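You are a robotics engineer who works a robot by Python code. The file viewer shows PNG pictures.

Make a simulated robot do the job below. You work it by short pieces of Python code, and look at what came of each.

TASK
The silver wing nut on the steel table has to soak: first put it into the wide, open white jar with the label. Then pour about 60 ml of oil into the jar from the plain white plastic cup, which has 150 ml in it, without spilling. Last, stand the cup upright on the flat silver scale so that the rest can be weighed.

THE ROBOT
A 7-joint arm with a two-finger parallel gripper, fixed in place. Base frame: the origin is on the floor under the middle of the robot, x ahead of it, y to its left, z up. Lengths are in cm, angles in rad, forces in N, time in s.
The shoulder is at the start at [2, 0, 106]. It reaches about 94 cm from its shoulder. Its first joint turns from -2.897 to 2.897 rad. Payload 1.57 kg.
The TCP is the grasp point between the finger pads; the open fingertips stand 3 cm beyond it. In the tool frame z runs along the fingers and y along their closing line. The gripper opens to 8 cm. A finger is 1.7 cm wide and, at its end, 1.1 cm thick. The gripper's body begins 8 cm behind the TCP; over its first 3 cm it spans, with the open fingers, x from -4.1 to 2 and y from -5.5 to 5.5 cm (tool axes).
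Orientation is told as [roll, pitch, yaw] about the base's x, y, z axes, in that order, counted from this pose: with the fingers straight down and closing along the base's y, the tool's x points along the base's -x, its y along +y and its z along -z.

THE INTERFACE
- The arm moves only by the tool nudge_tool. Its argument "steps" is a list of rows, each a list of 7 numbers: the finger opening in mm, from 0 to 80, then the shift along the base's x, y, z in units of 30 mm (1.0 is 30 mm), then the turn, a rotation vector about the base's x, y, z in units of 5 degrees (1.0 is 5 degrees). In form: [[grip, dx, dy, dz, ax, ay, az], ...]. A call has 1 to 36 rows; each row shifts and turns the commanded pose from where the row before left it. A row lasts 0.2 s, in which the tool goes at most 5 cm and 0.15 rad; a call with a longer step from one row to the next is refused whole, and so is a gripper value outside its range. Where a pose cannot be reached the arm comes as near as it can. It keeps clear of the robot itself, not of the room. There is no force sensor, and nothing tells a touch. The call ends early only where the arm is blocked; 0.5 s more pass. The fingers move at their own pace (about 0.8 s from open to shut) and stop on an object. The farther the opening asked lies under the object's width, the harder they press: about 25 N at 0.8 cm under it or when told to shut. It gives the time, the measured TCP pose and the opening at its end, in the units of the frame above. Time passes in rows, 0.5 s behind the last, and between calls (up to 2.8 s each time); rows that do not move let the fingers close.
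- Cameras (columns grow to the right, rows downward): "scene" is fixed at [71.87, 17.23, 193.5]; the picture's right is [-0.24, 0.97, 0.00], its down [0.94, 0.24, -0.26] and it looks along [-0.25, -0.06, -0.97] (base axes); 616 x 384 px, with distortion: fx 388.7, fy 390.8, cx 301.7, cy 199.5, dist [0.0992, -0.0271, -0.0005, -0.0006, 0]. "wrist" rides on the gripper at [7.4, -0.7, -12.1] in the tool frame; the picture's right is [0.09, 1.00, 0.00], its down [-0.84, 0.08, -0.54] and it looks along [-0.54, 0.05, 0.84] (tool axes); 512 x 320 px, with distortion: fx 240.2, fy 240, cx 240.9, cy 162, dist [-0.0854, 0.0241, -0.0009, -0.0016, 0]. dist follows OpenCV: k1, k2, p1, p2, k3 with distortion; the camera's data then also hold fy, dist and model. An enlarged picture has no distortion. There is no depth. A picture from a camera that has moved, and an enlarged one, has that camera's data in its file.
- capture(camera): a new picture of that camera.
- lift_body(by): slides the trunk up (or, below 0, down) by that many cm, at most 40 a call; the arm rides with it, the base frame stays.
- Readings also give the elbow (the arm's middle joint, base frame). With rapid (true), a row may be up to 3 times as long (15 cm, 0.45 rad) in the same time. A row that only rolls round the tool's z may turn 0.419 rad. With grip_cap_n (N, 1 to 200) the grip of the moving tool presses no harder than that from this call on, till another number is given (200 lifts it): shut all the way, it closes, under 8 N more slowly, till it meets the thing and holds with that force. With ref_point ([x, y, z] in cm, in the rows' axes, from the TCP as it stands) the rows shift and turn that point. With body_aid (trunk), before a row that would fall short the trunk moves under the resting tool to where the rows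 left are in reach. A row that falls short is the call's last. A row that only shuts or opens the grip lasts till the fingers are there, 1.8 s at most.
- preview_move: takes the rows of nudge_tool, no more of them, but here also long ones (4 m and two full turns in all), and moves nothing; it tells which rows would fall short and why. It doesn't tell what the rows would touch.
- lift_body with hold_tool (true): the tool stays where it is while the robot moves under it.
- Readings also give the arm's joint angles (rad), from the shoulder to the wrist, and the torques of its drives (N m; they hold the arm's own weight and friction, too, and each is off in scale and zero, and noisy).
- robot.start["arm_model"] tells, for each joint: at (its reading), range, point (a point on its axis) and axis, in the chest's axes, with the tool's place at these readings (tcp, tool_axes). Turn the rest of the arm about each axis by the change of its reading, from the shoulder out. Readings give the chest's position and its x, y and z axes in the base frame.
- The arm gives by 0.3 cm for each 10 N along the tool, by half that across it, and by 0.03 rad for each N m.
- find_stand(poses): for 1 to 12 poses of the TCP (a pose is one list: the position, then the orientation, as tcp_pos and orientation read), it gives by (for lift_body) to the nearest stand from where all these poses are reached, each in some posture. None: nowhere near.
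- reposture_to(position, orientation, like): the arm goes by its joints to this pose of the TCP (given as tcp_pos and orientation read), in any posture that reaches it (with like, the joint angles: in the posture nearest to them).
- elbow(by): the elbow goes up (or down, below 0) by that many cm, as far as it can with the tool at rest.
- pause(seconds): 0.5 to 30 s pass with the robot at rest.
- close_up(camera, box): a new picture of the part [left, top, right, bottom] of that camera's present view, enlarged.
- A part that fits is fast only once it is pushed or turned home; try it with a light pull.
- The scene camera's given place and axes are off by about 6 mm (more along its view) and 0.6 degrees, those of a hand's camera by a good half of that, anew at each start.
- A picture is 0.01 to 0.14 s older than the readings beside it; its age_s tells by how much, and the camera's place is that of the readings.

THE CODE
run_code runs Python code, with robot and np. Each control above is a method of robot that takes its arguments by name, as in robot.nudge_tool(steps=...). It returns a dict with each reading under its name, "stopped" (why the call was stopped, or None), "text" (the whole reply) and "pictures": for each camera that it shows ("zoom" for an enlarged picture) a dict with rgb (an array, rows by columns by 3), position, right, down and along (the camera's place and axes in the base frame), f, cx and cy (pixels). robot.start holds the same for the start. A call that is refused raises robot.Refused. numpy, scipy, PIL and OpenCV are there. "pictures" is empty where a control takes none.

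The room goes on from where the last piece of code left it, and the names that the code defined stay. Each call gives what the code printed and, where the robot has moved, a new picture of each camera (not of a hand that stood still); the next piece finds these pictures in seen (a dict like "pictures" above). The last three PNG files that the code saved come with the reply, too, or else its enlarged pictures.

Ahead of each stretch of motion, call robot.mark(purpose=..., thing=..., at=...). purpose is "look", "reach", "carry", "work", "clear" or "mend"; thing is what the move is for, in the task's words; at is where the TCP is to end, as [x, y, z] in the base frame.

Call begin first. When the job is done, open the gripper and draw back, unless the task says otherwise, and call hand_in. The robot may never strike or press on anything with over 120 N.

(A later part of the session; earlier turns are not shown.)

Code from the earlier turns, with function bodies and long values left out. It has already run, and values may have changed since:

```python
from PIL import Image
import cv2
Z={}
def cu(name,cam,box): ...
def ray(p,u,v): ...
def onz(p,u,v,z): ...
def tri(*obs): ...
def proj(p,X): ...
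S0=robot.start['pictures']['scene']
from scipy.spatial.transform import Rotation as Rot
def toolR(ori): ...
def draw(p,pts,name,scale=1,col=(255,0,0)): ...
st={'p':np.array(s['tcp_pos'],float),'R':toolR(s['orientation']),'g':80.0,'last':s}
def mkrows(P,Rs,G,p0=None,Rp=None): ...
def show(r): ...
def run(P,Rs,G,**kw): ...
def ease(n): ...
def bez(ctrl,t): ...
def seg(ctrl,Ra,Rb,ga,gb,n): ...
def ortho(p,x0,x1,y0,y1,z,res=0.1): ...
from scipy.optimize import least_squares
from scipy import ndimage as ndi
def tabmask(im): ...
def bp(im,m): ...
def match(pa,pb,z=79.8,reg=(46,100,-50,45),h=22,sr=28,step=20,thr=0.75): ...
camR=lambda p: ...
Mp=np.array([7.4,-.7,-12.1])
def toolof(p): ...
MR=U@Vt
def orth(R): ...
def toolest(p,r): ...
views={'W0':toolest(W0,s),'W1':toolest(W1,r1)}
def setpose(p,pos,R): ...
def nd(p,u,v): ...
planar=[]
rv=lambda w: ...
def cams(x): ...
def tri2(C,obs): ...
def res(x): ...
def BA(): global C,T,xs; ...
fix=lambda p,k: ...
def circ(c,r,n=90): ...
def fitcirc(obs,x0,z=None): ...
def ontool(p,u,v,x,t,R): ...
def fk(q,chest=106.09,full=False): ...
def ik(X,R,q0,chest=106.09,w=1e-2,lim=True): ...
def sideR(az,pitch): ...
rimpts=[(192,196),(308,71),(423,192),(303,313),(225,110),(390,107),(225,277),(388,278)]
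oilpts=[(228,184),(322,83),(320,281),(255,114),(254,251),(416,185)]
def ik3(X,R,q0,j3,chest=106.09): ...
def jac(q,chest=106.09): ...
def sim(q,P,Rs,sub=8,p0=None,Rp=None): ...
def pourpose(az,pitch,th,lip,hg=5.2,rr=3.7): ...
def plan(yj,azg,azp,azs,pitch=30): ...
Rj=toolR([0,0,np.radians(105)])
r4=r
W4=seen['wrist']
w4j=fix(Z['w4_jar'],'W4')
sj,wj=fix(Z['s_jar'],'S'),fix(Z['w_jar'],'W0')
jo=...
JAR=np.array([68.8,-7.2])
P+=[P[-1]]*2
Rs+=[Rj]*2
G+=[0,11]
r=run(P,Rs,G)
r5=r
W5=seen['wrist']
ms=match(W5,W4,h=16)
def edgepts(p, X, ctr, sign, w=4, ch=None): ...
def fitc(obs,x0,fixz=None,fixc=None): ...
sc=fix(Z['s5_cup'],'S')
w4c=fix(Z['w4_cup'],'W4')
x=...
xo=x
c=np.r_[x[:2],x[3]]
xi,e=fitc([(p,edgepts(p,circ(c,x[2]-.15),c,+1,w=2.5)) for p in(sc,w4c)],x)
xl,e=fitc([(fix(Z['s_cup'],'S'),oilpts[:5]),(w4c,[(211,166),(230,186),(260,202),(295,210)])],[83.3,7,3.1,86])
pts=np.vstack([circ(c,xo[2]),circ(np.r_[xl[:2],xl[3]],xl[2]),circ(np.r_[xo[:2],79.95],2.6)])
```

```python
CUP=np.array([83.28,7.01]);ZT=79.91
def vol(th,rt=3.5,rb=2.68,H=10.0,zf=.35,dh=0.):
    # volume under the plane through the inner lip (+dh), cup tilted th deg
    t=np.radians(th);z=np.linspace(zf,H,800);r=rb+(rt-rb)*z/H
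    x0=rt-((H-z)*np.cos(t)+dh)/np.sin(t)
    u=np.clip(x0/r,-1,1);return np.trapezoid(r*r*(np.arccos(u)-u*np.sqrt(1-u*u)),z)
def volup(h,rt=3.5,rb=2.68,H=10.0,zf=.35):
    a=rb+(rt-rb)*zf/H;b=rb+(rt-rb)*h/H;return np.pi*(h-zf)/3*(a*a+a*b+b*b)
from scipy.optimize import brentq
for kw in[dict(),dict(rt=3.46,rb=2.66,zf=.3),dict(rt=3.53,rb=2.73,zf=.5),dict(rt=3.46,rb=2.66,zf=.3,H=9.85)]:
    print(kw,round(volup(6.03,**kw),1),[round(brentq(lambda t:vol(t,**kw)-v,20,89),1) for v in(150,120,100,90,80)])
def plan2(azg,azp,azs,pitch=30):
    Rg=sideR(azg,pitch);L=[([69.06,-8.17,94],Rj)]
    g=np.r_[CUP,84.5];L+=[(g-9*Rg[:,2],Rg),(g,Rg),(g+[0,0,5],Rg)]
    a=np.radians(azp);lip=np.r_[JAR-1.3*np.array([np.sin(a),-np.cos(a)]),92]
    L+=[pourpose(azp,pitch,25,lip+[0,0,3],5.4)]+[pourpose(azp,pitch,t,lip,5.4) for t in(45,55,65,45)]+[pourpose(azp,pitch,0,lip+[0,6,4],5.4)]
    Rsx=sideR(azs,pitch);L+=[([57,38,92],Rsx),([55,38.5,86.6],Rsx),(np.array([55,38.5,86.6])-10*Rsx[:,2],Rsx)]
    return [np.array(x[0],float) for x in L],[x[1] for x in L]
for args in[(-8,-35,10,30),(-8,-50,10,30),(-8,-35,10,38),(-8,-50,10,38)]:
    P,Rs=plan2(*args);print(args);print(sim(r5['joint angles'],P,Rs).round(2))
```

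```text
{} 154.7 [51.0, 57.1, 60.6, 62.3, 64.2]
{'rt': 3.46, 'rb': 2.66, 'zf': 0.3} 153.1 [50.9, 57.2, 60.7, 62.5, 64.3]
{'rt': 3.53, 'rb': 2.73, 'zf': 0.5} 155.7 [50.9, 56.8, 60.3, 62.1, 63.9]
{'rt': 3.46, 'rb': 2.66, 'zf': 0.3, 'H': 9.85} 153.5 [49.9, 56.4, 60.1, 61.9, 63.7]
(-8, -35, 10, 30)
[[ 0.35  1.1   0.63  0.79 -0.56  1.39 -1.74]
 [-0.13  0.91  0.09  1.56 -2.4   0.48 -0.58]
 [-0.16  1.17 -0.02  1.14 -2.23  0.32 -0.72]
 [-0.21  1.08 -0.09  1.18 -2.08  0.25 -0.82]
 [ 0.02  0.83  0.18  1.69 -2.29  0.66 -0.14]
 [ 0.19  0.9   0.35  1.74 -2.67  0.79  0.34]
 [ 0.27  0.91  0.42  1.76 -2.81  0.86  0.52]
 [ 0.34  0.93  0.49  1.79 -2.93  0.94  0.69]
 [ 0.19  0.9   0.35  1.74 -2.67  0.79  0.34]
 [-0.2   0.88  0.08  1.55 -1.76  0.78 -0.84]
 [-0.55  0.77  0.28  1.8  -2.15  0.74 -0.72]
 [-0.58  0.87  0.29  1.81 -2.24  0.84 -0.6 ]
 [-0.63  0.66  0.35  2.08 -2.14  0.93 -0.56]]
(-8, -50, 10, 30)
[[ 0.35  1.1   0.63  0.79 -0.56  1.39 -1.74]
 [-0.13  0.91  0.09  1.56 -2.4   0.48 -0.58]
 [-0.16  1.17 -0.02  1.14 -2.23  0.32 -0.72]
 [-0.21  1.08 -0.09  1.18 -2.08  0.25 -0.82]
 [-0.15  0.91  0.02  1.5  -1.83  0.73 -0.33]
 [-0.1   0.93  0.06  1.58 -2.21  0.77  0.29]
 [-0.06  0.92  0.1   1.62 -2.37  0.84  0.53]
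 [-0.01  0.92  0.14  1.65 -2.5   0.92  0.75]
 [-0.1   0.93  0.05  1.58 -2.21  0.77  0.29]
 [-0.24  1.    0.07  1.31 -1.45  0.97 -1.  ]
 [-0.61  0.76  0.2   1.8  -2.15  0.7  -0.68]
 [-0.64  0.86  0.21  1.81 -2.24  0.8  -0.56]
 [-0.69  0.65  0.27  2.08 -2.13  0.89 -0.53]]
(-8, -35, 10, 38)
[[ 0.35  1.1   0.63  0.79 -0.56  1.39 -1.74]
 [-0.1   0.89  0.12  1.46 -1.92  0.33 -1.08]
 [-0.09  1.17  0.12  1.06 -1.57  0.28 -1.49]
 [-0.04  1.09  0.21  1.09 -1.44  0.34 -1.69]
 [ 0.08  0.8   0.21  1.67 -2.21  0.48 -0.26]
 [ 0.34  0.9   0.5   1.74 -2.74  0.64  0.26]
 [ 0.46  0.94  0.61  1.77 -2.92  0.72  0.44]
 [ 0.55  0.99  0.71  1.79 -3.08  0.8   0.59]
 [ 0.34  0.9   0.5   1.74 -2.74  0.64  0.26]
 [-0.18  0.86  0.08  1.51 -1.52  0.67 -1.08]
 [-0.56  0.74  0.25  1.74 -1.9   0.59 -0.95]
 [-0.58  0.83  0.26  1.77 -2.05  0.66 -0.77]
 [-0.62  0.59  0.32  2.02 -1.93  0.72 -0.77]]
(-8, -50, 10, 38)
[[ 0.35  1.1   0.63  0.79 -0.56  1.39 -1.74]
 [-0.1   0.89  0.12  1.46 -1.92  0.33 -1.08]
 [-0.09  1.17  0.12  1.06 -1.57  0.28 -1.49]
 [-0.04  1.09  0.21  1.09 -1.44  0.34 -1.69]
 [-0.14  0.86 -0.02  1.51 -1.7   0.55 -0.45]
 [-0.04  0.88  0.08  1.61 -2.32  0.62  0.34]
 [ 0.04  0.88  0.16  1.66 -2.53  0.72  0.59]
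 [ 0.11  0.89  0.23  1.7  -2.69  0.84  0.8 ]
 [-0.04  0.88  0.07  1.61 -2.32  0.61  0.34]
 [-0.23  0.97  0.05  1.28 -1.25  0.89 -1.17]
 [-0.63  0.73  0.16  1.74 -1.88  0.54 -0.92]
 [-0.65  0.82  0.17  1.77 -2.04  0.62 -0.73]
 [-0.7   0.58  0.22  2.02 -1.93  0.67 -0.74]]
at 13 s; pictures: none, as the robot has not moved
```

```python
def sm(x): x=np.clip(x,0,1);return 3*x*x-2*x**3
def sm2(x): x=np.clip(x,0,1);return 0.3*x+0.7*(3*x*x-2*x**3)
def box(x,y,z,st_=.5):
    g=[np.linspace(a,b,max(2,int((b-a)/st_)+1)) for a,b in(x,y,z)];return np.stack(np.meshgrid(*g),-1).reshape(-1,3)
def handpts(w):
    h=w/2;L=[]
    for sg in(1,-1):
        L+=[box((-.85,.85),(h,h+1.1),(-.6,3))*[1,sg,1],box((-.85,.85),(h,h+1.5),(-6.6,-.6))*[1,sg,1],box((-1.1,1.1),(h-.2,h+1.8),(-8,-6.6))*[1,sg,1]]
    L+=[box((-4.1,2),(-5.5,5.5),(-11,-8),1),box((-6,4.5),(-5.5,5.5),(-26,-11),1.5),box((4,10),(-4,3),(-16,-10.5),1)]
    return np.vstack(L)
def dcyl(X,c,r,zt):
    a=np.linalg.norm(X[:,:2]-c,axis=1)-r;b=X[:,2]-zt;return np.where((a<0)&(b<0),np.maximum(a,b),np.hypot(np.maximum(a,0),np.maximum(b,0))).min()
def djar(X): return min(dcyl(X,JAR,3.8,89.2),dcyl(X,JAR,4.2,87.8))
Rg=sideR(-15,30);g=np.r_[CUP,84.5];pre=g-8.5*Rg[:,2]
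p0=np.array([69.08,-8.15,84.3]);st['p']=p0.copy();top=p0+[0,0,11.5]
w=Rot.from_matrix(Rg@Rj.T).as_rotvec();print(np.degrees(np.linalg.norm(w)))
P=[];Rs=[];G=[]
for k in range(1,21):
    a=sm2(k/7);b=sm2((k-5)/15)
    p=p0+a*(top-p0)+(bez([top,[69.5,2,96],pre],b)-top)
    P.append(p);Rs.append(rv(w*b)@Rj);G.append(11 if k<9 else 80)
for p,R,gg in zip(P,Rs,G):
    X=p+handpts(gg/10)@R.T;print(p.round(1),gg,round(djar(X),1),round(dcyl(X,CUP,3.7,89.9),1),round(X[:,2].min(),1))
rows=np.array(mkrows(P,Rs,G));print(np.linalg.norm(rows[:,4:],axis=1).max()*5,np.linalg.norm(rows[:,1:4],axis=1).max()*3)
print(robot.preview_move(steps=rows.tolist())['text']);print(sim(r5['joint angles'],P,Rs,sub=2).round(2))
```

```text
82.81924421854173
[69.1 -8.2 85.2] 11 -3.7 10.8 82.2
[69.1 -8.2 86.9] 11 -3.7 11.4 83.9
[69.1 -8.2 88.9] 11 -3.3 12.4 85.9
[69.1 -8.2 91.2] 11 -1.0 13.8 88.2
[69.1 -8.2 93.2] 11 1.0 15.2 90.2
[69.1 -7.6 94.9] 11 2.6 14.9 91.8
[69.2 -6.7 95.8] 11 3.5 14.4 92.7
[69.3 -5.5 95.7] 11 3.3 13.5 92.5
[69.5 -4.2 95.6] 80 2.8 9.3 92.0
[69.8 -2.7 95.3] 80 2.4 8.0 91.6
[70.2 -1.1 94.9] 80 2.0 6.8 91.2
[70.8  0.4 94.4] 80 1.5 5.5 90.7
[71.4  2.  93.8] 80 1.6 4.2 90.1
[72.1  3.4 93.1] 80 2.4 3.1 89.5
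[72.9  4.8 92.2] 80 3.7 2.2 88.9
[73.7  6.  91.4] 80 5.0 1.7 88.3
[74.5  7.  90.5] 80 6.1 1.6 87.7
[75.2  7.9 89.8] 80 6.8 1.7 87.2
[75.8  8.5 89.2] 80 7.5 2.0 86.8
[76.2  8.9 88.8] 80 7.9 2.2 86.5
7.445143317305365 2.2061224489795848
every row is in reach
[[ 0.35  1.19  0.6   0.86 -0.59  1.23 -1.72]
 [ 0.36  1.17  0.61  0.85 -0.59  1.25 -1.72]
 [ 0.36  1.15  0.61  0.84 -0.58  1.29 -1.73]
 [ 0.35  1.12  0.62  0.82 -0.57  1.33 -1.73]
 [ 0.35  1.1   0.63  0.79 -0.56  1.37 -1.74]
 [ 0.34  1.06  0.63  0.83 -0.58  1.36 -1.74]
 [ 0.34  1.02  0.63  0.89 -0.6   1.31 -1.74]
 [ 0.33  0.98  0.62  0.98 -0.64  1.23 -1.73]
 [ 0.31  0.94  0.61  1.07 -0.7   1.14 -1.72]
 [ 0.28  0.9   0.58  1.16 -0.76  1.04 -1.69]
 [ 0.25  0.87  0.55  1.24 -0.85  0.95 -1.66]
 [ 0.2   0.85  0.51  1.31 -0.95  0.85 -1.6 ]
 [ 0.14  0.83  0.45  1.37 -1.08  0.76 -1.53]
 [ 0.07  0.83  0.38  1.42 -1.22  0.67 -1.44]
 [-0.    0.84  0.3   1.46 -1.38  0.61 -1.31]
 [-0.07  0.85  0.23  1.48 -1.56  0.56 -1.17]
 [-0.11  0.88  0.17  1.48 -1.75  0.54 -1.03]
 [-0.14  0.91  0.15  1.48 -1.91  0.54 -0.91]
 [-0.15  0.94  0.14  1.48 -2.04  0.56 -0.84]
 [-0.15  0.96  0.14  1.47 -2.11  0.58 -0.79]]
at 13 s; pictures: scene, wrist
```

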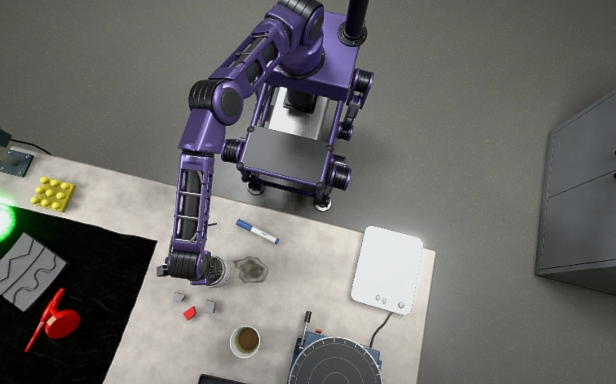

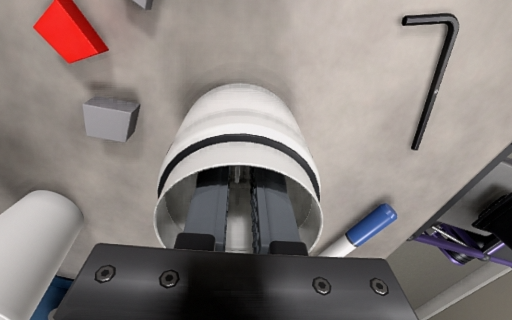

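```python
top=p0+[0,0,9.9]
Pa,Ra,Ga=seg([p0,top],Rj,Rj,11,11,6)
Pb=[];Rb=[];Gb=[]
for k in range(1,15):
    b=sm2(k/14);Pb.append(bez([top,[68.6,-5,97],[69.5,6,95.5],pre],b));Rb.append(rv(w*b)@Rj);Gb.append(11 if k<2 else 80)
cl=[]
for p,R,gg in zip(Pb,Rb,Gb):
    X=p+handpts(gg/10)@R.T;cl.append((djar(X),dcyl(X,CUP,3.7,89.9)))
print(np.min(cl,0))
rows=np.array(mkrows(Pb,Rb,Gb,top,Rj));print(np.linalg.norm(rows[:,4:],axis=1).max()*5)
assert np.min(cl)>1.4 and np.linalg.norm(rows[:,4:],axis=1).max()*5<8.5
robot.mark(purpose='clear',thing='silver wing nut',at=top.tolist())
r=run(Pa,Ra,Ga)
assert not r['stopped']
robot.mark(purpose='reach',thing='plain white plastic cup',at=g.tolist())
r=run(Pb,Rb,Gb);r6=r
cu('s6_jar','scene',[172,245,252,295])
cu('w6_cup','wrist',[130,0,370,190])
```

```text
[2.16862989 2.19151636]
7.943886690349926
{'stopped': None, 'clock': 15.0, 'tcp_pos': [69.15, -8.23, 94.29], 'orientation': [-0.005, 0.0, 1.832], 'width': 1.09, 'joint angles': [0.356, 1.096, 0.658, 0.784, -0.585, 1.395, -1.737], 'joint torques': [0.36, -21.56, 3.89, -6.75, -0.02, 0.14, 0.08], 'elbow': [34.01, -9.35, 119.55], 'trunk travel left (down, up)': [-7.5, 4.0]}
err [ 0.07 -0.08  0.09] [ 0.07 -0.28 -0.03]
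{'stopped': None, 'clock': 18.1, 'tcp_pos': [76.26, 8.8, 88.72], 'orientation': [-0.008, 1.047, 2.869], 'width': 7.95, 'joint angles': [-0.11, 0.962, 0.206, 1.478, -2.124, 0.611, -0.82], 'joint torques': [1.11, -20.89, 2.17, -6.17, -0.47, 0.84, 0.02], 'elbow': [33.42, 3.9, 123.82], 'trunk travel left (down, up)': [-7.5, 4.0]}
err [ 0.09 -0.12 -0.03] [ 0.22 -0.05 -0.22]
s6_jar (385, 616, 3) 3014.0 995.8 -346.8
w6_cup (320, 512, 3) 383.9 239.3 273.8
at 18 s; pictures: scene, wrist, 049_zoom.png, 050_zoom.png
```

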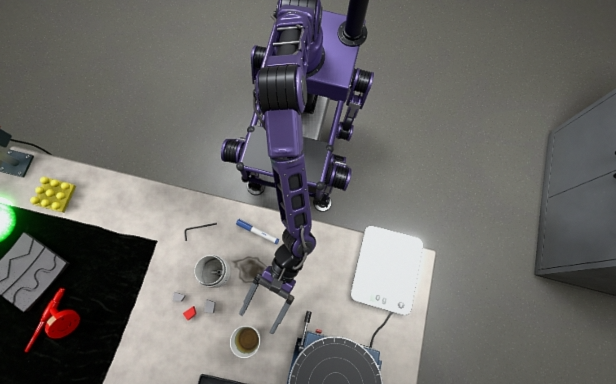

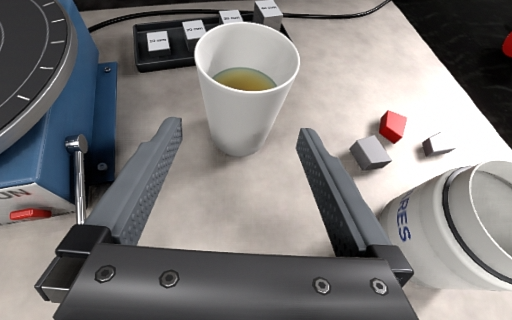

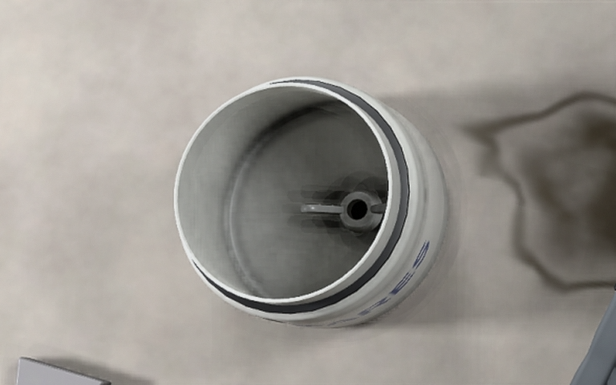

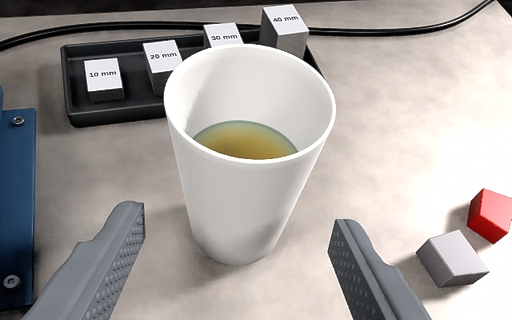

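```python
W6=seen['wrist'];views['W6']=toolest(W6,r6)
ms=match(W6,S0,h=16);print(len(ms))
for m in ms: planar.append(('W6',nd(W6,*m[0]),'S',nd(S0,*m[1])))
cu('w6_rim','wrist',[180,15,315,100])
BA()
sc=fix(Z['s5_cup'],'S');w4c=fix(Z['w4_cup'],'W4');w6c=fix(Z['w6_rim'],'W6')
x=xo.copy()
for it in range(2):
    c=np.r_[x[:2],x[3]]
    x,e=fitc([(p,edgepts(p,circ(c,x[2]),c,-1,w=3)) for p in(sc,w4c,w6c)],x);print('outer',x,e)
c=np.r_[x[:2],x[3]]
print('inner',fitc([(p,edgepts(p,circ(c,x[2]-.17),c,+1,w=3)) for p in(sc,w4c,w6c)],x))
print('w6 only',fitc([(p,edgepts(p,circ(c,x[2]),c,-1,w=3)) for p in(w6c,)],x,fixz=x[3]))
t,R=T['W6'];print(t,R.T@(np.r_[x[:2],84.5]-t))
draw(w6c,np.vstack([circ(c,x[2]),circ(c,x[2]-.17),circ(np.r_[c[:2],85.94],3.14)]),'a.png',2)
draw(fix(Z['w6_cup'],'W6'),np.vstack([circ(np.r_[c[:2],ZT+h],2.9+.078*h) for h in(0,4.6,10)]),'b.png',2)
```

```text
54
w6_rim (320, 512, 3) 851.0 230.5 540.7
cost 128.12875720192383 1232
scene [-0.25  0.   -0.15] [ 0.06  0.67 -0.22] wrist [0.01 0.01 0.01] [-0.26  0.06 -0.03] z 79.95 +- 0.07
[[ 0.012  0.012  0.034 -0.001 -0.001  0.001]
 [-0.054  0.012 -0.    -0.     0.001  0.001]
 [ 0.097  0.056  0.003  0.    -0.    -0.   ]
 [-0.002 -0.033 -0.002 -0.001  0.    -0.   ]
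 [-0.027 -0.061  0.009 -0.     0.     0.   ]
 [-0.019  0.015 -0.039  0.001  0.    -0.   ]]
[ 54.32 -12.44  80.83]
[ 57.47 -15.54  80.5 ]
[64.78 44.96 82.2 ]
[63.54 36.46 81.86]
[63.53 42.5  82.06]
outer [83.27504154  6.98811445  3.69779273 89.92863383] 0.022
outer [83.27708151  6.98426819  3.69571934 89.93664067] 0.023
inner (array([83.29834932,  6.96376364,  3.52553013, 89.92520529]), np.float64(0.018))
w6 only (array([83.25867059,  6.84251292,  3.68909682, 89.93664067]), np.float64(0.006))
[76.09548431  8.83307727 88.647795  ] [ 0.12407303 -0.08652334  8.49557275]
at 18 s; pictures: a.png, b.png
```

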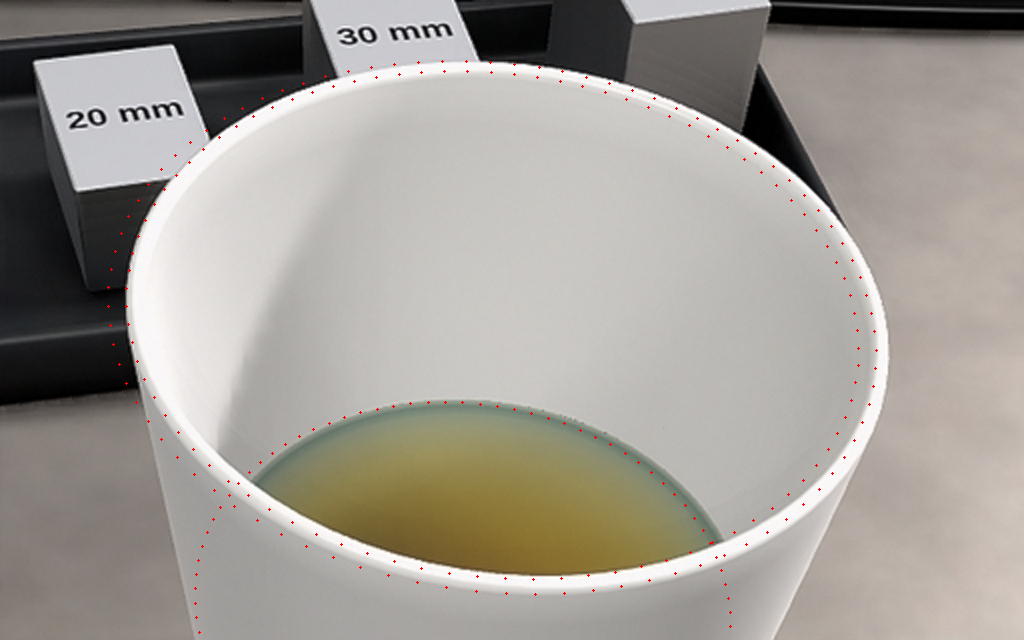

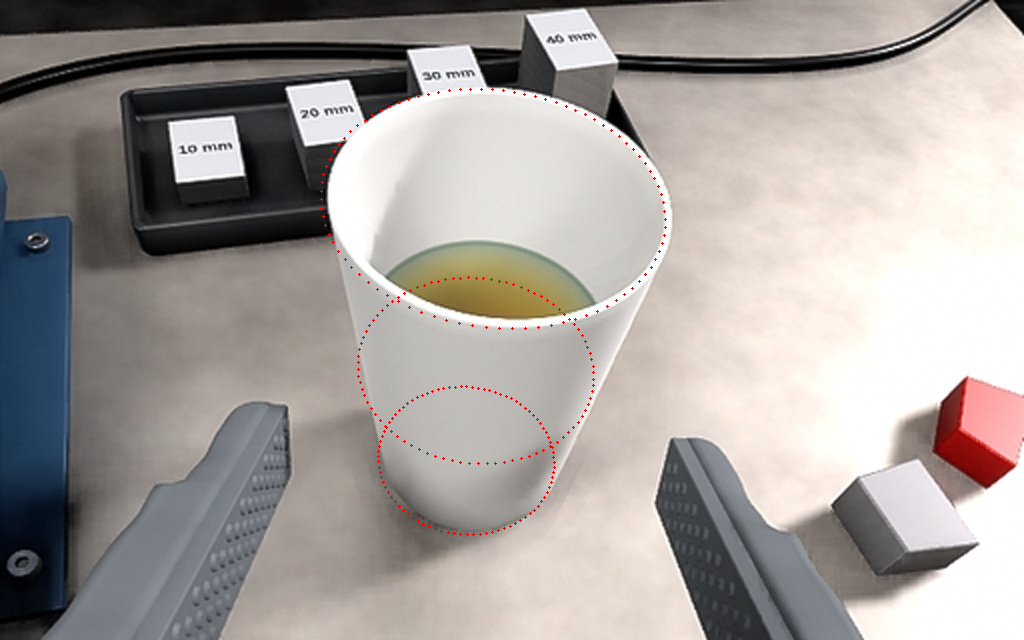

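```python
ZT=79.95
st['p']=T['W6'][0].copy()
g=np.array([83.26,6.88,84.55])
P,Rs,G=seg([st['p'],g],Rg,Rg,80,80,7)
P+=[P[-1]]*2;Rs+=[Rg]*2;G+=[80,0]
r=run(P,Rs,G,grip_cap_n=13);r7=r
cu('w7_rim','wrist',[130,0,380,190])
```

```text
{'stopped': None, 'clock': 21.0, 'tcp_pos': [83.39, 6.98, 84.62], 'orientation': [-0.004, 1.046, 2.881], 'width': 6.55, 'joint angles': [-0.106, 1.196, 0.159, 1.094, -1.979, 0.482, -1.031], 'joint torques': [0.84, -22.29, 1.63, -7.24, -0.39, 0.64, 0.07], 'elbow': [36.57, 4.23, 115.79], 'trunk travel left (down, up)': [-7.5, 4.0]}
err [0.13 0.1  0.07] [0.13 0.04 0.27]
w7_rim (320, 512, 3) 382.7 230.5 273.7
at 21 s; pictures: scene, wrist, 054_zoom.png
```

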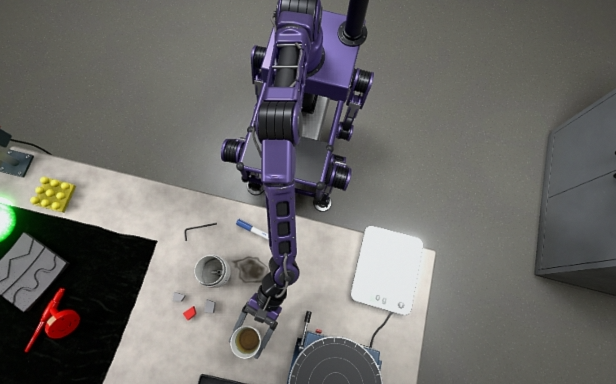

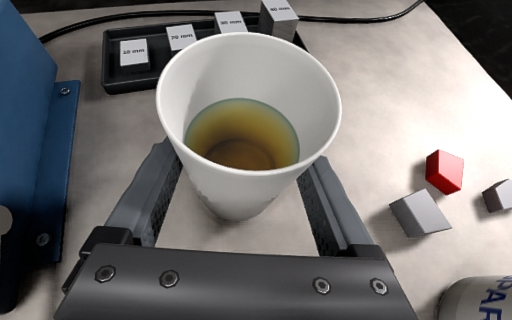

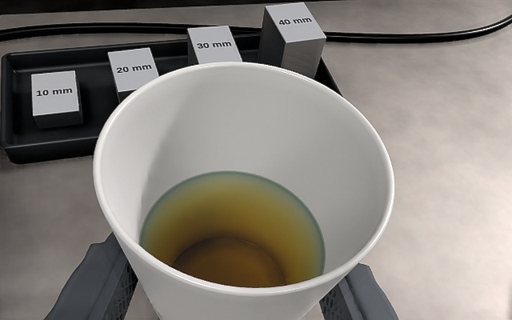

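```python
W7=seen['wrist'];views['W7']=toolest(W7,r7)
ms=match(W7,W6,h=14);print(len(ms))
for m in ms: planar.append(('W7',nd(W7,*m[0]),'W6',nd(W6,*m[1])))
cu('w7_rim','wrist',[145,25,350,182]);cu('w7_oil','wrist',[170,85,315,180]);cu('s7_cup','scene',[218,318,272,366])
BA()
t7,R7=T['W7'];print(t7,Rot.from_matrix(R7@Rg.T).as_rotvec()*57.3)
w7c=fix(Z['w7_rim'],'W7');w7o=fix(Z['w7_oil'],'W7');s7=fix(Z['s7_cup'],'S')
x=np.array([83.3,6.95,3.69,89.93])
for it in range(3):
    c=np.r_[x[:2],x[3]]
    x,e=fitc([(p,edgepts(p,circ(c,x[2],150),c,-1,w=3)) for p in(w7c,)],x,fixz=89.93)
print('outer w7',x,e);c=np.r_[x[:2],x[3]];rim7=x
print('inner',fitc([(w7c,edgepts(w7c,circ(c,x[2]-.17),c,+1,w=3))],x,fixz=89.93))
print('scene',fitc([(s7,edgepts(s7,circ(c,x[2]),c,-1,w=5))],x,fixz=89.93))
blue=lambda im: im[...,0]
y=np.array([x[0],x[1],3.14,85.95])
for it in range(3):
    cc=np.r_[y[:2],y[3]];X=circ(cc,y[2],200);a=np.degrees(np.arctan2(X[:,1]-cc[1],X[:,0]-cc[0]))+15
    X=X[np.argsort(a)];a=np.sort(a);X=X[np.abs(a)<95]
    op=edgepts(w7o,X,cc,+1,w=6,ch=blue);y,e=fitc([(w7o,op)],y,fixc=x[:2])
print('oil',y,e,len(op))
draw(w7c,np.vstack([circ(c,x[2]),circ(c,x[2]-.17)]),'a.png',2.4)
draw(w7o,circ(np.r_[y[:2],y[3]],y[2]),'b.png',2.4)
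```

```text
40
w7_rim (320, 512, 3) 470.2 241.3 279.8
w7_oil (320, 512, 3) 796.0 249.9 259.5
s7_cup (385, 616, 3) 3219.1 770.9 -964.3
cost 163.04753383383317 1318
scene [-0.26  0.01 -0.14] [ 0.06  0.66 -0.22] wrist [0.01 0.01 0.  ] [-0.27  0.06 -0.02] z 79.97 +- 0.07
[[ 0.013  0.015  0.037 -0.001 -0.001  0.001]
 [-0.054  0.013  0.007 -0.001  0.001  0.001]
 [ 0.101  0.057  0.005  0.    -0.    -0.   ]
 [ 0.001 -0.035  0.004 -0.001  0.    -0.   ]
 [-0.025 -0.062  0.014 -0.     0.     0.   ]
 [-0.011  0.009 -0.028  0.     0.    -0.   ]
 [-0.018  0.002 -0.035  0.001  0.    -0.001]]
[ 54.33 -12.43  80.85]
[ 57.47 -15.53  80.52]
[64.78 44.95 82.22]
[63.55 36.46 81.88]
[63.54 42.49 82.08]
[83.28023627  7.01717389 84.5362801 ] [0.12511586 0.06066187 0.2375343 ]
outer w7 [83.3626967   7.01738457  3.68437414 89.93      ] 0.006
inner (array([83.35119206,  6.99563821,  3.51580713, 89.93      ]), np.float64(0.01))
scene (array([83.37229131,  7.14247179,  3.68240523, 89.93      ]), np.float64(0.005))
oil [83.3626967   7.01738457  3.16326448 85.94476008] 0.005 106
at 21 s; pictures: a.png, b.png
```

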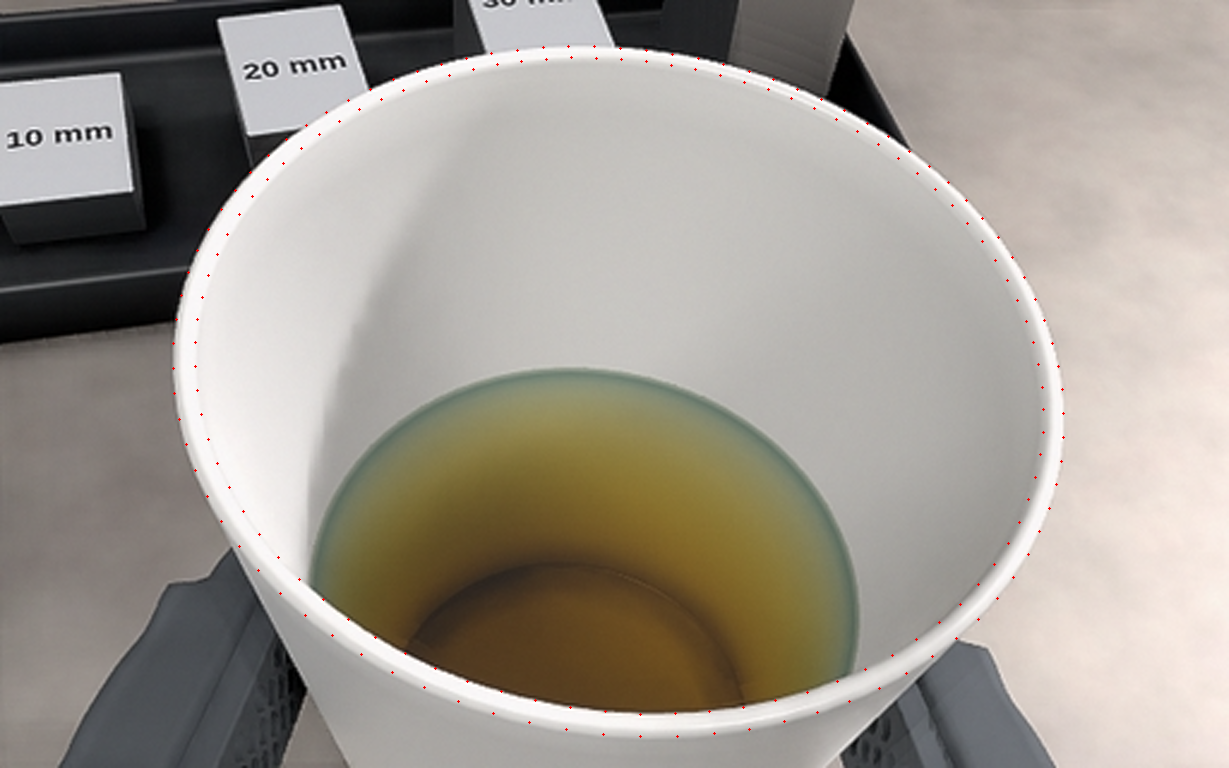

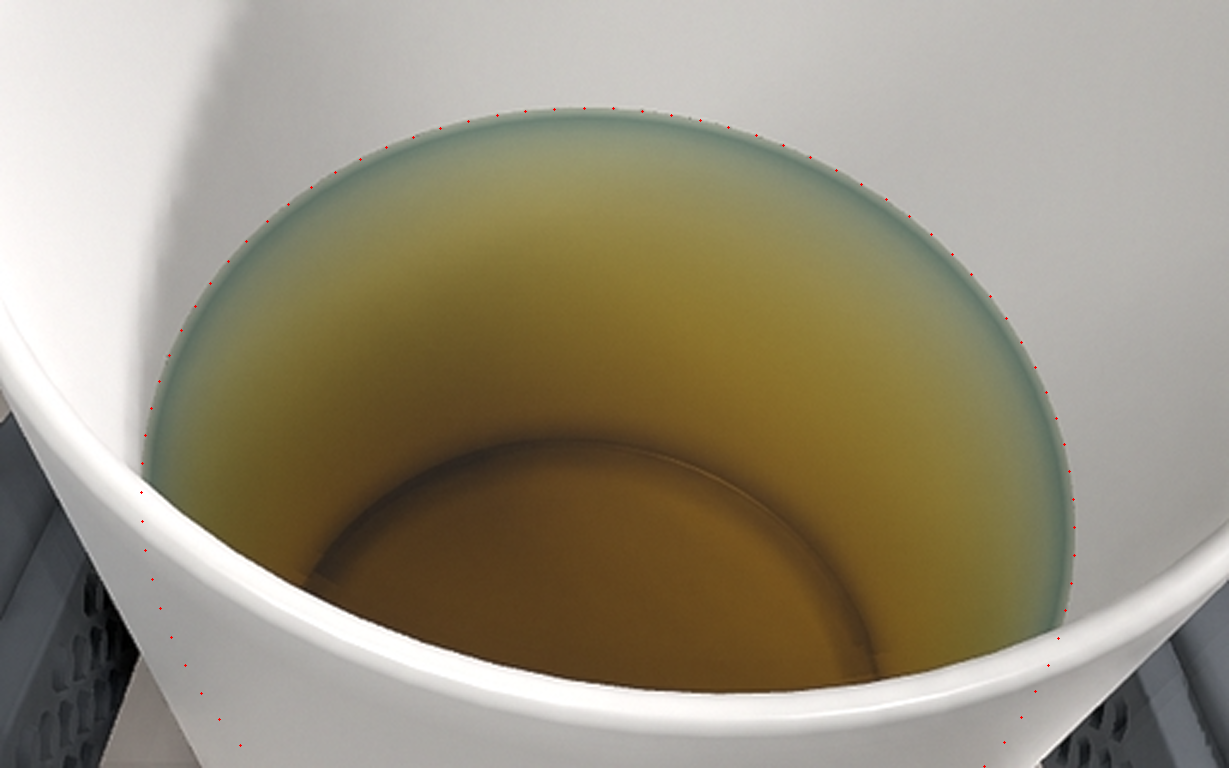

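```python
fl=[(u/2.4,v/2.4) for u,v in[(310,580),(430,475),(570,438),(720,475),(830,565),(878,675)]]
print('floor',fitc([(w7o,fl)],[83.3,7,2.7,80.3],fixc=rim7[:2]))
GEO=dict(rt=3.495,rb=2.665,H=9.97,zf=.33)
print(volup(5.985,**GEO),[round(brentq(lambda t:vol(t,**GEO)-v,20,89),1) for v in(150,120,100,95,90,85,80)])
c_t=R7.T@(np.r_[rim7[:2],89.93]-t7)       # rim centre in the tool frame
a_t=R7.T@np.array([0,0,1.]);d_t=np.array([0,1.,0]);d_t-=a_t*(a_t@d_t);d_t/=np.linalg.norm(d_t)
Cf=np.stack([d_t,np.cross(a_t,d_t),a_t],1)   # cup axes in tool frame: x = pour side, z = up
print(c_t,Cf.round(3))
def cupR(az,th):
    a=np.radians(az);ax=np.array([np.cos(a),np.sin(a),0]);d=np.array([np.sin(a),-np.cos(a),0])
    return rv(ax*np.radians(th))@np.stack([d,ax,[0,0,1]],1)
def lippose(lip,az,th):
    R=cupR(az,th)@Cf.T;return np.array(lip)-R@(c_t+3.69*d_t),R
cup_t=np.vstack([circ([0,0,-h],3.69-.079*h,48) for h in np.linspace(0,10,41)])@Cf.T+c_t
HP=handpts(6.55)
AZ=-42;dP=np.array([np.sin(np.radians(AZ)),-np.cos(np.radians(AZ))])
for back in(1.2,1.5):
  for th in(40,45,51,56,62,65):
    out=[]
    for z in(91,91.5,92,92.5,93,93.5):
        p,R=lippose(np.r_[JAR-back*dP,z],AZ,th)
        ring=np.vstack([circ(np.r_[JAR,89.2],3.72),circ(np.r_[JAR,88],3.95),circ(np.r_[JAR,87],4.2)])
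        X=p+cup_t@R.T;Y=p+HP@R.T
        out.append((round(djar(X),1),round(djar(Y),1)))
    print(back,th,[tuple(map(float,o)) for o in out])
```

```text
floor (array([83.3626967 ,  7.01738457,  2.62191492, 82.15280002]), np.float64(0.005))
152.622338053372 [50.7, 56.9, 60.4, 61.3, 62.2, 63.1, 64.0]
[ 4.70673095 -0.03113159 -2.63528531] [[ 0.002  0.501  0.865]
 [ 1.     0.    -0.002]
 [-0.001  0.865 -0.501]]
1.2 40 [(-0.3, -0.9), (-0.1, -0.8), (0.1, -0.8), (0.5, -0.6), (0.8, -0.4), (1.2, -0.1)]
1.2 45 [(-0.2, -0.7), (0.1, -0.5), (0.4, -0.5), (0.8, -0.4), (1.2, -0.1), (1.6, 0.1)]
1.2 51 [(0.1, -0.3), (0.4, -0.2), (0.8, -0.2), (1.2, -0.1), (1.7, 0.2), (2.1, 0.6)]
1.2 56 [(0.3, -0.0), (0.7, 0.1), (1.2, 0.1), (1.6, 0.3), (2.0, 0.6), (2.5, 1.0)]
1.2 62 [(0.6, 0.3), (1.1, 0.3), (1.5, 0.4), (2.0, 0.7), (2.5, 1.0), (2.9, 1.5)]
1.2 65 [(0.8, 0.4), (1.2, 0.4), (1.7, 0.5), (2.2, 0.9), (2.6, 1.3), (3.1, 1.7)]
1.5 40 [(-0.2, -0.7), (-0.0, -0.5), (0.3, -0.5), (0.7, -0.4), (1.0, -0.3), (1.4, 0.0)]
1.5 45 [(-0.0, -0.5), (0.3, -0.2), (0.6, -0.2), (1.0, -0.2), (1.4, 0.0), (1.8, 0.4)]
1.5 51 [(0.2, -0.2), (0.6, 0.1), (1.0, 0.1), (1.4, 0.1), (1.8, 0.4), (2.2, 0.8)]
1.5 56 [(0.5, 0.1), (0.9, 0.3), (1.3, 0.3), (1.7, 0.5), (2.2, 0.8), (2.6, 1.2)]
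1.5 62 [(0.7, 0.5), (1.2, 0.6), (1.7, 0.6), (2.1, 0.9), (2.6, 1.2), (3.0, 1.6)]
1.5 65 [(0.9, 0.7), (1.4, 0.7), (1.8, 0.8), (2.3, 1.1), (2.8, 1.4), (3.2, 1.8)]
at 21 s; pictures: none, as the robot has not moved
```

```python
def djar(X): return min(dcyl(X,JAR,3.75,89.2),dcyl(X,JAR,4.0,87.9),dcyl(X,JAR,4.2,87.2))
def lippose(lip,az,th,phi=0):
    F=Cf@rv([0,0,np.radians(phi)]);R=cupR(az,th)@F.T;return np.array(lip)-R@(c_t+3.69*F[:,0]),R
for phi in(0,20,35):
 for back in(1.5,2.0):
  for th in(45,51,56,62):
    out=[]
    for z in(91.5,92,92.5,93,93.5):
        p,R=lippose(np.r_[JAR-back*dP,z],AZ,th,phi)
        out.append((round(djar(p+cup_t@R.T),1),round(djar(p+HP@R.T),1)))
    print(phi,back,th,[tuple(map(float,o)) for o in out])
for phi,az in((0,-42),(20,-30),(20,-42),(35,-25),(35,-42)):
    d=np.array([np.sin(np.radians(az)),-np.cos(np.radians(az))])
    L=[(g+[0,0,4],Rg)]+[lippose(np.r_[JAR-1.8*d,93],az,t,phi) for t in(40,51,62,65)]
    print(phi,az);print(sim(r7['joint angles'],[l[0] for l in L],[l[1] for l in L]).round(2))
```

```text
0 1.5 45 [(0.3, -0.2), (0.7, -0.2), (1.1, -0.1), (1.4, 0.1), (1.8, 0.4)]
0 1.5 51 [(0.6, 0.1), (1.0, 0.1), (1.4, 0.2), (1.9, 0.5), (2.3, 0.8)]
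0 1.5 56 [(0.9, 0.4), (1.3, 0.4), (1.8, 0.5), (2.2, 0.8), (2.6, 1.2)]
0 1.5 62 [(1.2, 0.6), (1.7, 0.7), (2.1, 0.9), (2.6, 1.3), (3.0, 1.7)]
0 2.0 45 [(0.6, 0.1), (1.0, 0.3), (1.4, 0.3), (1.8, 0.4), (2.1, 0.7)]
0 2.0 51 [(0.9, 0.5), (1.3, 0.6), (1.7, 0.6), (2.1, 0.8), (2.6, 1.2)]
0 2.0 56 [(1.1, 0.8), (1.6, 0.8), (2.0, 0.9), (2.4, 1.2), (2.9, 1.5)]
0 2.0 62 [(1.4, 1.1), (1.9, 1.1), (2.3, 1.3), (2.8, 1.6), (3.2, 2.0)]
20 1.5 45 [(0.3, 0.4), (0.7, 0.5), (1.1, 0.6), (1.4, 0.7), (1.8, 0.8)]
20 1.5 51 [(0.6, 0.8), (1.0, 1.0), (1.5, 1.0), (1.9, 1.1), (2.3, 1.3)]
20 1.5 56 [(0.9, 1.2), (1.3, 1.3), (1.8, 1.3), (2.2, 1.5), (2.6, 1.7)]
20 1.5 62 [(1.2, 1.6), (1.7, 1.6), (2.1, 1.7), (2.6, 1.9), (3.1, 2.2)]
20 2.0 45 [(0.6, 0.9), (1.0, 1.0), (1.4, 1.1), (1.8, 1.2), (2.1, 1.3)]
20 2.0 51 [(0.9, 1.3), (1.3, 1.5), (1.7, 1.5), (2.1, 1.6), (2.6, 1.8)]
20 2.0 56 [(1.2, 1.6), (1.6, 1.7), (2.0, 1.8), (2.5, 1.9), (2.9, 2.1)]
20 2.0 62 [(1.4, 2.0), (1.9, 2.0), (2.3, 2.1), (2.8, 2.3), (3.3, 2.6)]
35 1.5 45 [(0.3, 0.5), (0.7, 0.5), (1.1, 0.5), (1.4, 0.6), (1.8, 0.7)]
35 1.5 51 [(0.6, 1.1), (1.0, 1.1), (1.5, 1.1), (1.9, 1.3), (2.3, 1.4)]
35 1.5 56 [(0.9, 1.5), (1.3, 1.5), (1.8, 1.6), (2.2, 1.8), (2.6, 1.9)]
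35 1.5 62 [(1.2, 1.9), (1.7, 2.1), (2.1, 2.2), (2.6, 2.3), (3.1, 2.4)]
35 2.0 45 [(0.6, 1.0), (1.0, 1.0), (1.4, 1.0), (1.8, 1.1), (2.1, 1.2)]
35 2.0 51 [(0.9, 1.6), (1.3, 1.6), (1.7, 1.6), (2.1, 1.7), (2.6, 1.9)]
35 2.0 56 [(1.2, 2.0), (1.6, 2.0), (2.0, 2.1), (2.5, 2.2), (2.9, 2.4)]
35 2.0 62 [(1.4, 2.4), (1.9, 2.5), (2.3, 2.7), (2.8, 2.8), (3.3, 2.9)]
0 -42
[[-0.1   1.12  0.17  1.13 -1.89  0.48 -1.13]
 [ 0.14  0.92  0.37  1.65 -2.38  0.82  0.09]
 [ 0.21  0.92  0.43  1.68 -2.55  0.88  0.32]
 [ 0.27  0.94  0.49  1.72 -2.7   0.95  0.54]
 [ 0.29  0.94  0.51  1.73 -2.74  0.98  0.6 ]]
20 -30
[[-0.1   1.12  0.17  1.13 -1.89  0.48 -1.13]
 [ 0.1   0.84  0.33  1.61 -1.98  0.63 -0.15]
 [ 0.2   0.82  0.41  1.67 -2.2   0.58  0.14]
 [ 0.33  0.82  0.53  1.72 -2.44  0.59  0.42]
 [ 0.37  0.83  0.57  1.74 -2.5   0.6   0.49]]
20 -42
[[-0.1   1.12  0.17  1.13 -1.89  0.48 -1.13]
 [ 0.02  0.91  0.29  1.45 -1.72  0.77 -0.25]
 [ 0.06  0.86  0.3   1.53 -1.89  0.68  0.04]
 [ 0.13  0.83  0.34  1.61 -2.12  0.65  0.38]
 [ 0.15  0.83  0.36  1.63 -2.2   0.65  0.47]]
35 -25
[[-0.1   1.12  0.17  1.13 -1.89  0.48 -1.13]
 [ 0.08  0.84  0.33  1.5  -1.5   0.64 -0.51]
 [ 0.13  0.79  0.34  1.57 -1.57  0.48 -0.33]
 [ 0.2   0.75  0.35  1.63 -1.78  0.32 -0.02]
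 [ 0.23  0.74  0.38  1.65 -1.88  0.3   0.09]]
35 -42
[[-0.1   1.12  0.17  1.13 -1.89  0.48 -1.13]
 [ 0.02  0.97  0.34  1.23 -1.32  0.91 -0.52]
 [ 0.06  0.9   0.34  1.35 -1.38  0.74 -0.33]
 [ 0.09  0.83  0.31  1.46 -1.5   0.57 -0.07]
 [ 0.1   0.81  0.29  1.49 -1.55  0.52  0.02]]
at 21 s; pictures: none, as the robot has not moved
```

```python
PHI=20;AZ=-30;dP=np.array([np.sin(np.radians(AZ)),-np.cos(np.radians(AZ))]);BACK=1.9
F=Cf@rv([0,0,np.radians(PHI)]);lip_t=c_t+3.69*F[:,0]
st['p']=t7.copy();st['R']=R7.copy()
lip0=t7+R7@lip_t;d0=R7@F[:,0];az0=np.degrees(np.arctan2(d0[0],-d0[1]));print(lip0,az0)
def lipz(th): return float(np.interp(th,[44,51,62,70],[92.6,92.05,91.5,91.3]))
lip1=np.r_[JAR-BACK*dP,lipz(44)]
P=[];Rs=[];N=20
for k in range(1,N+1):
    b=sm(k/N);b=0.15*k/N+0.85*b
    lip=bez([lip0,lip0+[0,0,6],lip1+np.r_[-4.5*dP,3.0],lip1],b)
    p,R=lippose(lip,az0+(AZ-az0)*sm((k-2)/14),44*sm((k-5)/15),PHI);P.append(p);Rs.append(R)
G=[0]*N
for p,R in zip(P,Rs):
    X=p+cup_t@R.T;Y=p+HP@R.T;print(p.round(1),round(djar(X),1),round(djar(Y),1),round(X[:,2].min()-ZT,1),round(Y[:,1].max(),1),Y[Y[:,0]>72][:,1].max().round(1) if (Y[:,0]>72).any() else '')
rows=np.array(mkrows(P,Rs,G));print(np.linalg.norm(rows[:,4:],axis=1).max()*5,np.linalg.norm(rows[:,1:4],axis=1).max()*3)
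print(robot.preview_move(steps=rows.tolist())['text'])
```

```text
[83.69953174  3.34279042 89.93      ] 5.237433503864803
[83.3  7.  84.8] 12.7 7.7 0.2 18.8 15.7
[83.2  7.  85.2] 12.6 7.7 0.7 18.8 15.6
[83.1  6.9 85.8] 12.6 7.7 1.2 19.0 15.6
[82.9  6.8 86.4] 12.4 7.8 1.9 19.4 15.9
[82.6  6.6 87.1] 12.1 7.9 2.5 20.1 16.1
[82.2  6.4 87.7] 11.6 8.0 3.2 20.9 16.3
[81.5  6.1 88.4] 11.0 8.3 3.7 21.6 16.4
[80.7  5.8 89. ] 10.3 8.4 4.3 22.1 16.5
[79.8  5.4 89.6] 9.5 7.8 4.7 22.5 16.6
[78.8  4.9 90.1] 8.5 7.0 5.0 22.6 15.8
[77.8  4.3 90.5] 7.5 6.1 5.3 22.4 15.4
[76.9  3.7 90.8] 6.4 5.1 5.5 21.9 14.1
[76.   3.1 91. ] 5.3 4.2 5.7 21.2 12.9
[75.2  2.4 91.2] 4.4 3.4 5.8 20.2 11.7
[74.5  1.8 91.3] 3.5 2.7 5.9 19.2 10.8
[73.9  1.3 91.4] 2.8 2.2 6.0 18.0 6.9
[73.5  0.8 91.4] 2.3 1.7 6.1 16.8 5.5
[73.2  0.4 91.4] 1.8 1.4 6.1 15.9 4.8
[73.   0.2 91.3] 1.5 1.1 6.1 15.3 4.4
[72.9  0.  91.3] 1.3 0.9 6.0 15.0 4.1
5.43824565296133 1.2056502280723174
every row is in reach
at 21 s; pictures: scene, wrist
```

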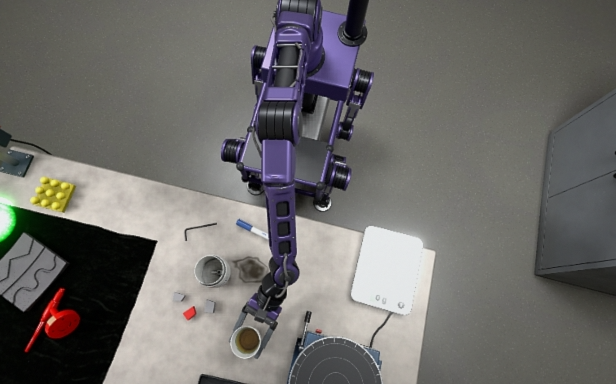

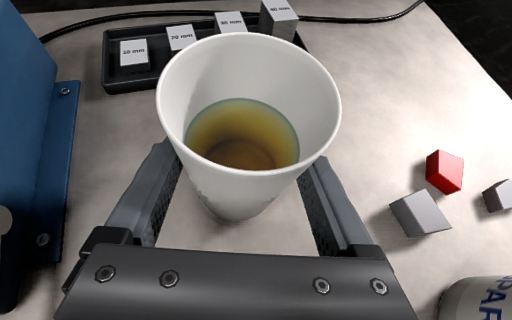

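```python
robot.mark(purpose='carry',thing='plain white plastic cup',at=P[-1].round(1).tolist())
r=run(P,Rs,G);r8=r
cu('w8_rim','wrist',[145,25,350,182]);cu('s8','scene',[172,235,282,315])
```

```text
{'stopped': None, 'clock': 25.4, 'tcp_pos': [72.93, 0.0, 91.33], 'orientation': [-0.849, 0.528, 1.62], 'width': 6.55, 'joint angles': [0.058, 0.82, 0.251, 1.623, -2.019, 0.559, -0.019], 'joint torques': [0.63, -20.37, 2.16, -7.49, -0.45, 0.77, -0.02], 'elbow': [30.89, -0.67, 128.0], 'trunk travel left (down, up)': [-7.5, 4.0]}
err [ 0.05 -0.03  0.04] [-0.13  0.43 -0.4 ]
w8_rim (320, 512, 3) 470.2 241.3 279.8
s8 (385, 616, 3) 1895.7 668.2 -170.6
at 26 s; pictures: scene, wrist, 062_zoom.png, 063_zoom.png
```

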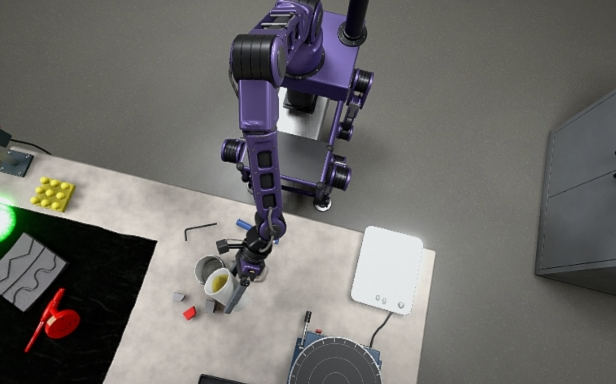

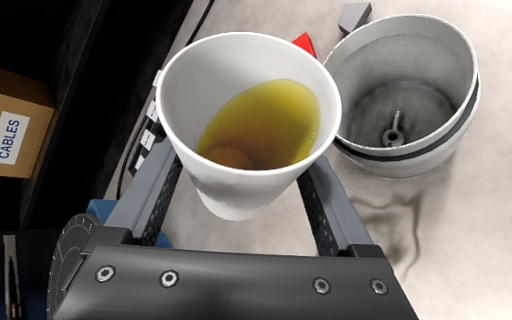

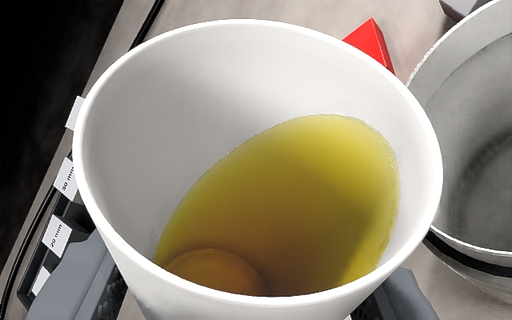

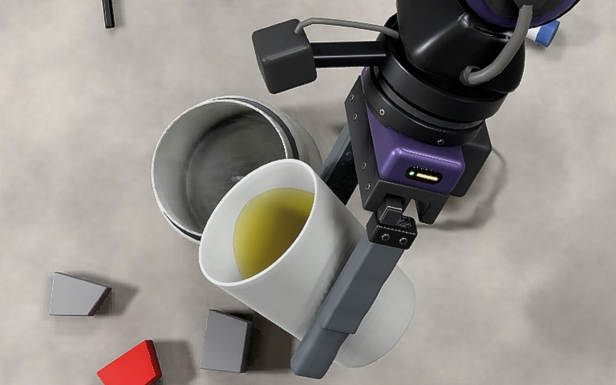

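```python
def wcam(p,r):
    t,R=toolest(p,r);return setpose(p,t+R@(Mp+xs[6:9]),R@MR@rv(xs[9:12])),t,R
def volplane(n,h,rt=GEO['rt'],rb=GEO['rb'],H=GEO['H'],zf=GEO['zf']):
    # cup frame (origin rim centre), liquid where n.X<h
    z=np.linspace(zf,H,1000);r=rb+(rt-rb)*z/H;s_=np.hypot(n[0],n[1])+1e-9
    u=np.clip(-(h-n[2]*(z-H))/s_/r,-1,1);return np.trapezoid(r*r*(np.arccos(u)-u*np.sqrt(1-u*u)),z)
def hitcone(o,d):
    k=(GEO['rt']-GEO['rb'])/GEO['H'];r0=GEO['rt']+k*o[2];r1=k*d[2]
    a=d[0]**2+d[1]**2-r1*r1;b=2*(o[0]*d[0]+o[1]*d[1]-r0*r1);c=o[0]**2+o[1]**2-r0*r0;D=b*b-4*a*c
    return None if D<0 else o+d*(-b+np.sqrt(D))/(2*a)
def oilvol(p,r,name=None):
    q,t,R=wcam(p,r);Rc=R@F;c=t+R@c_t
    im=p['rgb'].astype(float);m=ndi.gaussian_filter((np.minimum(im[...,0],im[...,1])-im[...,2])/(im.max(2)+1),1)>.13
    poly=proj(q,circ([0,0,0],GEO['rt']-.02,180)@Rc.T+c);mm=np.zeros(m.shape,np.uint8);cv2.fillPoly(mm,[poly.round().astype(np.int32)],1)
    m=ndi.binary_fill_holes(m&(mm>0));lab,n=ndi.label(m);m=lab==(np.bincount(lab.ravel())[1:].argmax()+1)
    cs=max(cv2.findContours(m.astype(np.uint8),0,1)[0],key=len)[:,0];dist=ndi.distance_transform_edt(mm)
    cs=cs[dist[cs[:,1],cs[:,0]]>7];X=[]
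    for u,v in cs:
        o,d=ray(q,u,v);x=hitcone(Rc.T@(o-c),Rc.T@d)
        if x is not None:X.append(x)
    X=np.array(X);n=Rc.T@[0,0,1.];h=X@n;hm=np.median(h);th=np.degrees(np.arccos(n[2]))
    lipz_=-GEO['rt']*np.hypot(n[0],n[1])
    print('tilt %.2f level-lip %.3f (q %s) V %.1f  Vcap %.1f'%(th,hm-lipz_,(np.percentile(h,[10,30,70,90])-lipz_).round(2),volplane(n,hm),volplane(n,lipz_)))
    if name:
        a=np.linspace(0,2*np.pi,200);k=(GEO['rt']-GEO['rb'])/GEO['H'];e=n[0]*np.cos(a)+n[1]*np.sin(a);z=(hm-GEO['rt']*e)/(n[2]+k*e);rr=GEO['rt']+k*z
        Y=np.stack([rr*np.cos(a),rr*np.sin(a),z],1);Y=Y[(z>-9.7)&(z<0.1)]
        draw(q,np.vstack([Y,circ([0,0,0],3.685)])@Rc.T+c,name,2)
    return X,n,hm
X,n,hm=oilvol(Z['w8_rim'],r8,'a.png')
W8=seen['wrist'];q,t,R=wcam(W8,r8);print('lip',t+R@lip_t,lip1)
lp=t+R@lip_t;drop=np.array([[lp[0],lp[1],z] for z in np.arange(80.3,lp[2],.4)])
draw(q,np.vstack([circ(np.r_[JAR,89.2],3.72),drop]),'b.png',2.4)
draw(fix(Z['s8'],'S'),np.vstack([circ(np.r_[JAR,89.2],3.72),circ([0,0,0],3.685)@(R@F).T+t+R@c_t,drop]),'c.png',2)
```

```text
tilt 43.67 level-lip -0.775 (q [-0.83 -0.79 -0.76 -0.69]) V 143.2  Vcap 177.3
lip [69.79445287 -5.45380584 92.7346133 ] [69.75       -5.55455173 92.6       ]
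at 26 s; pictures: a.png, b.png, c.png
```

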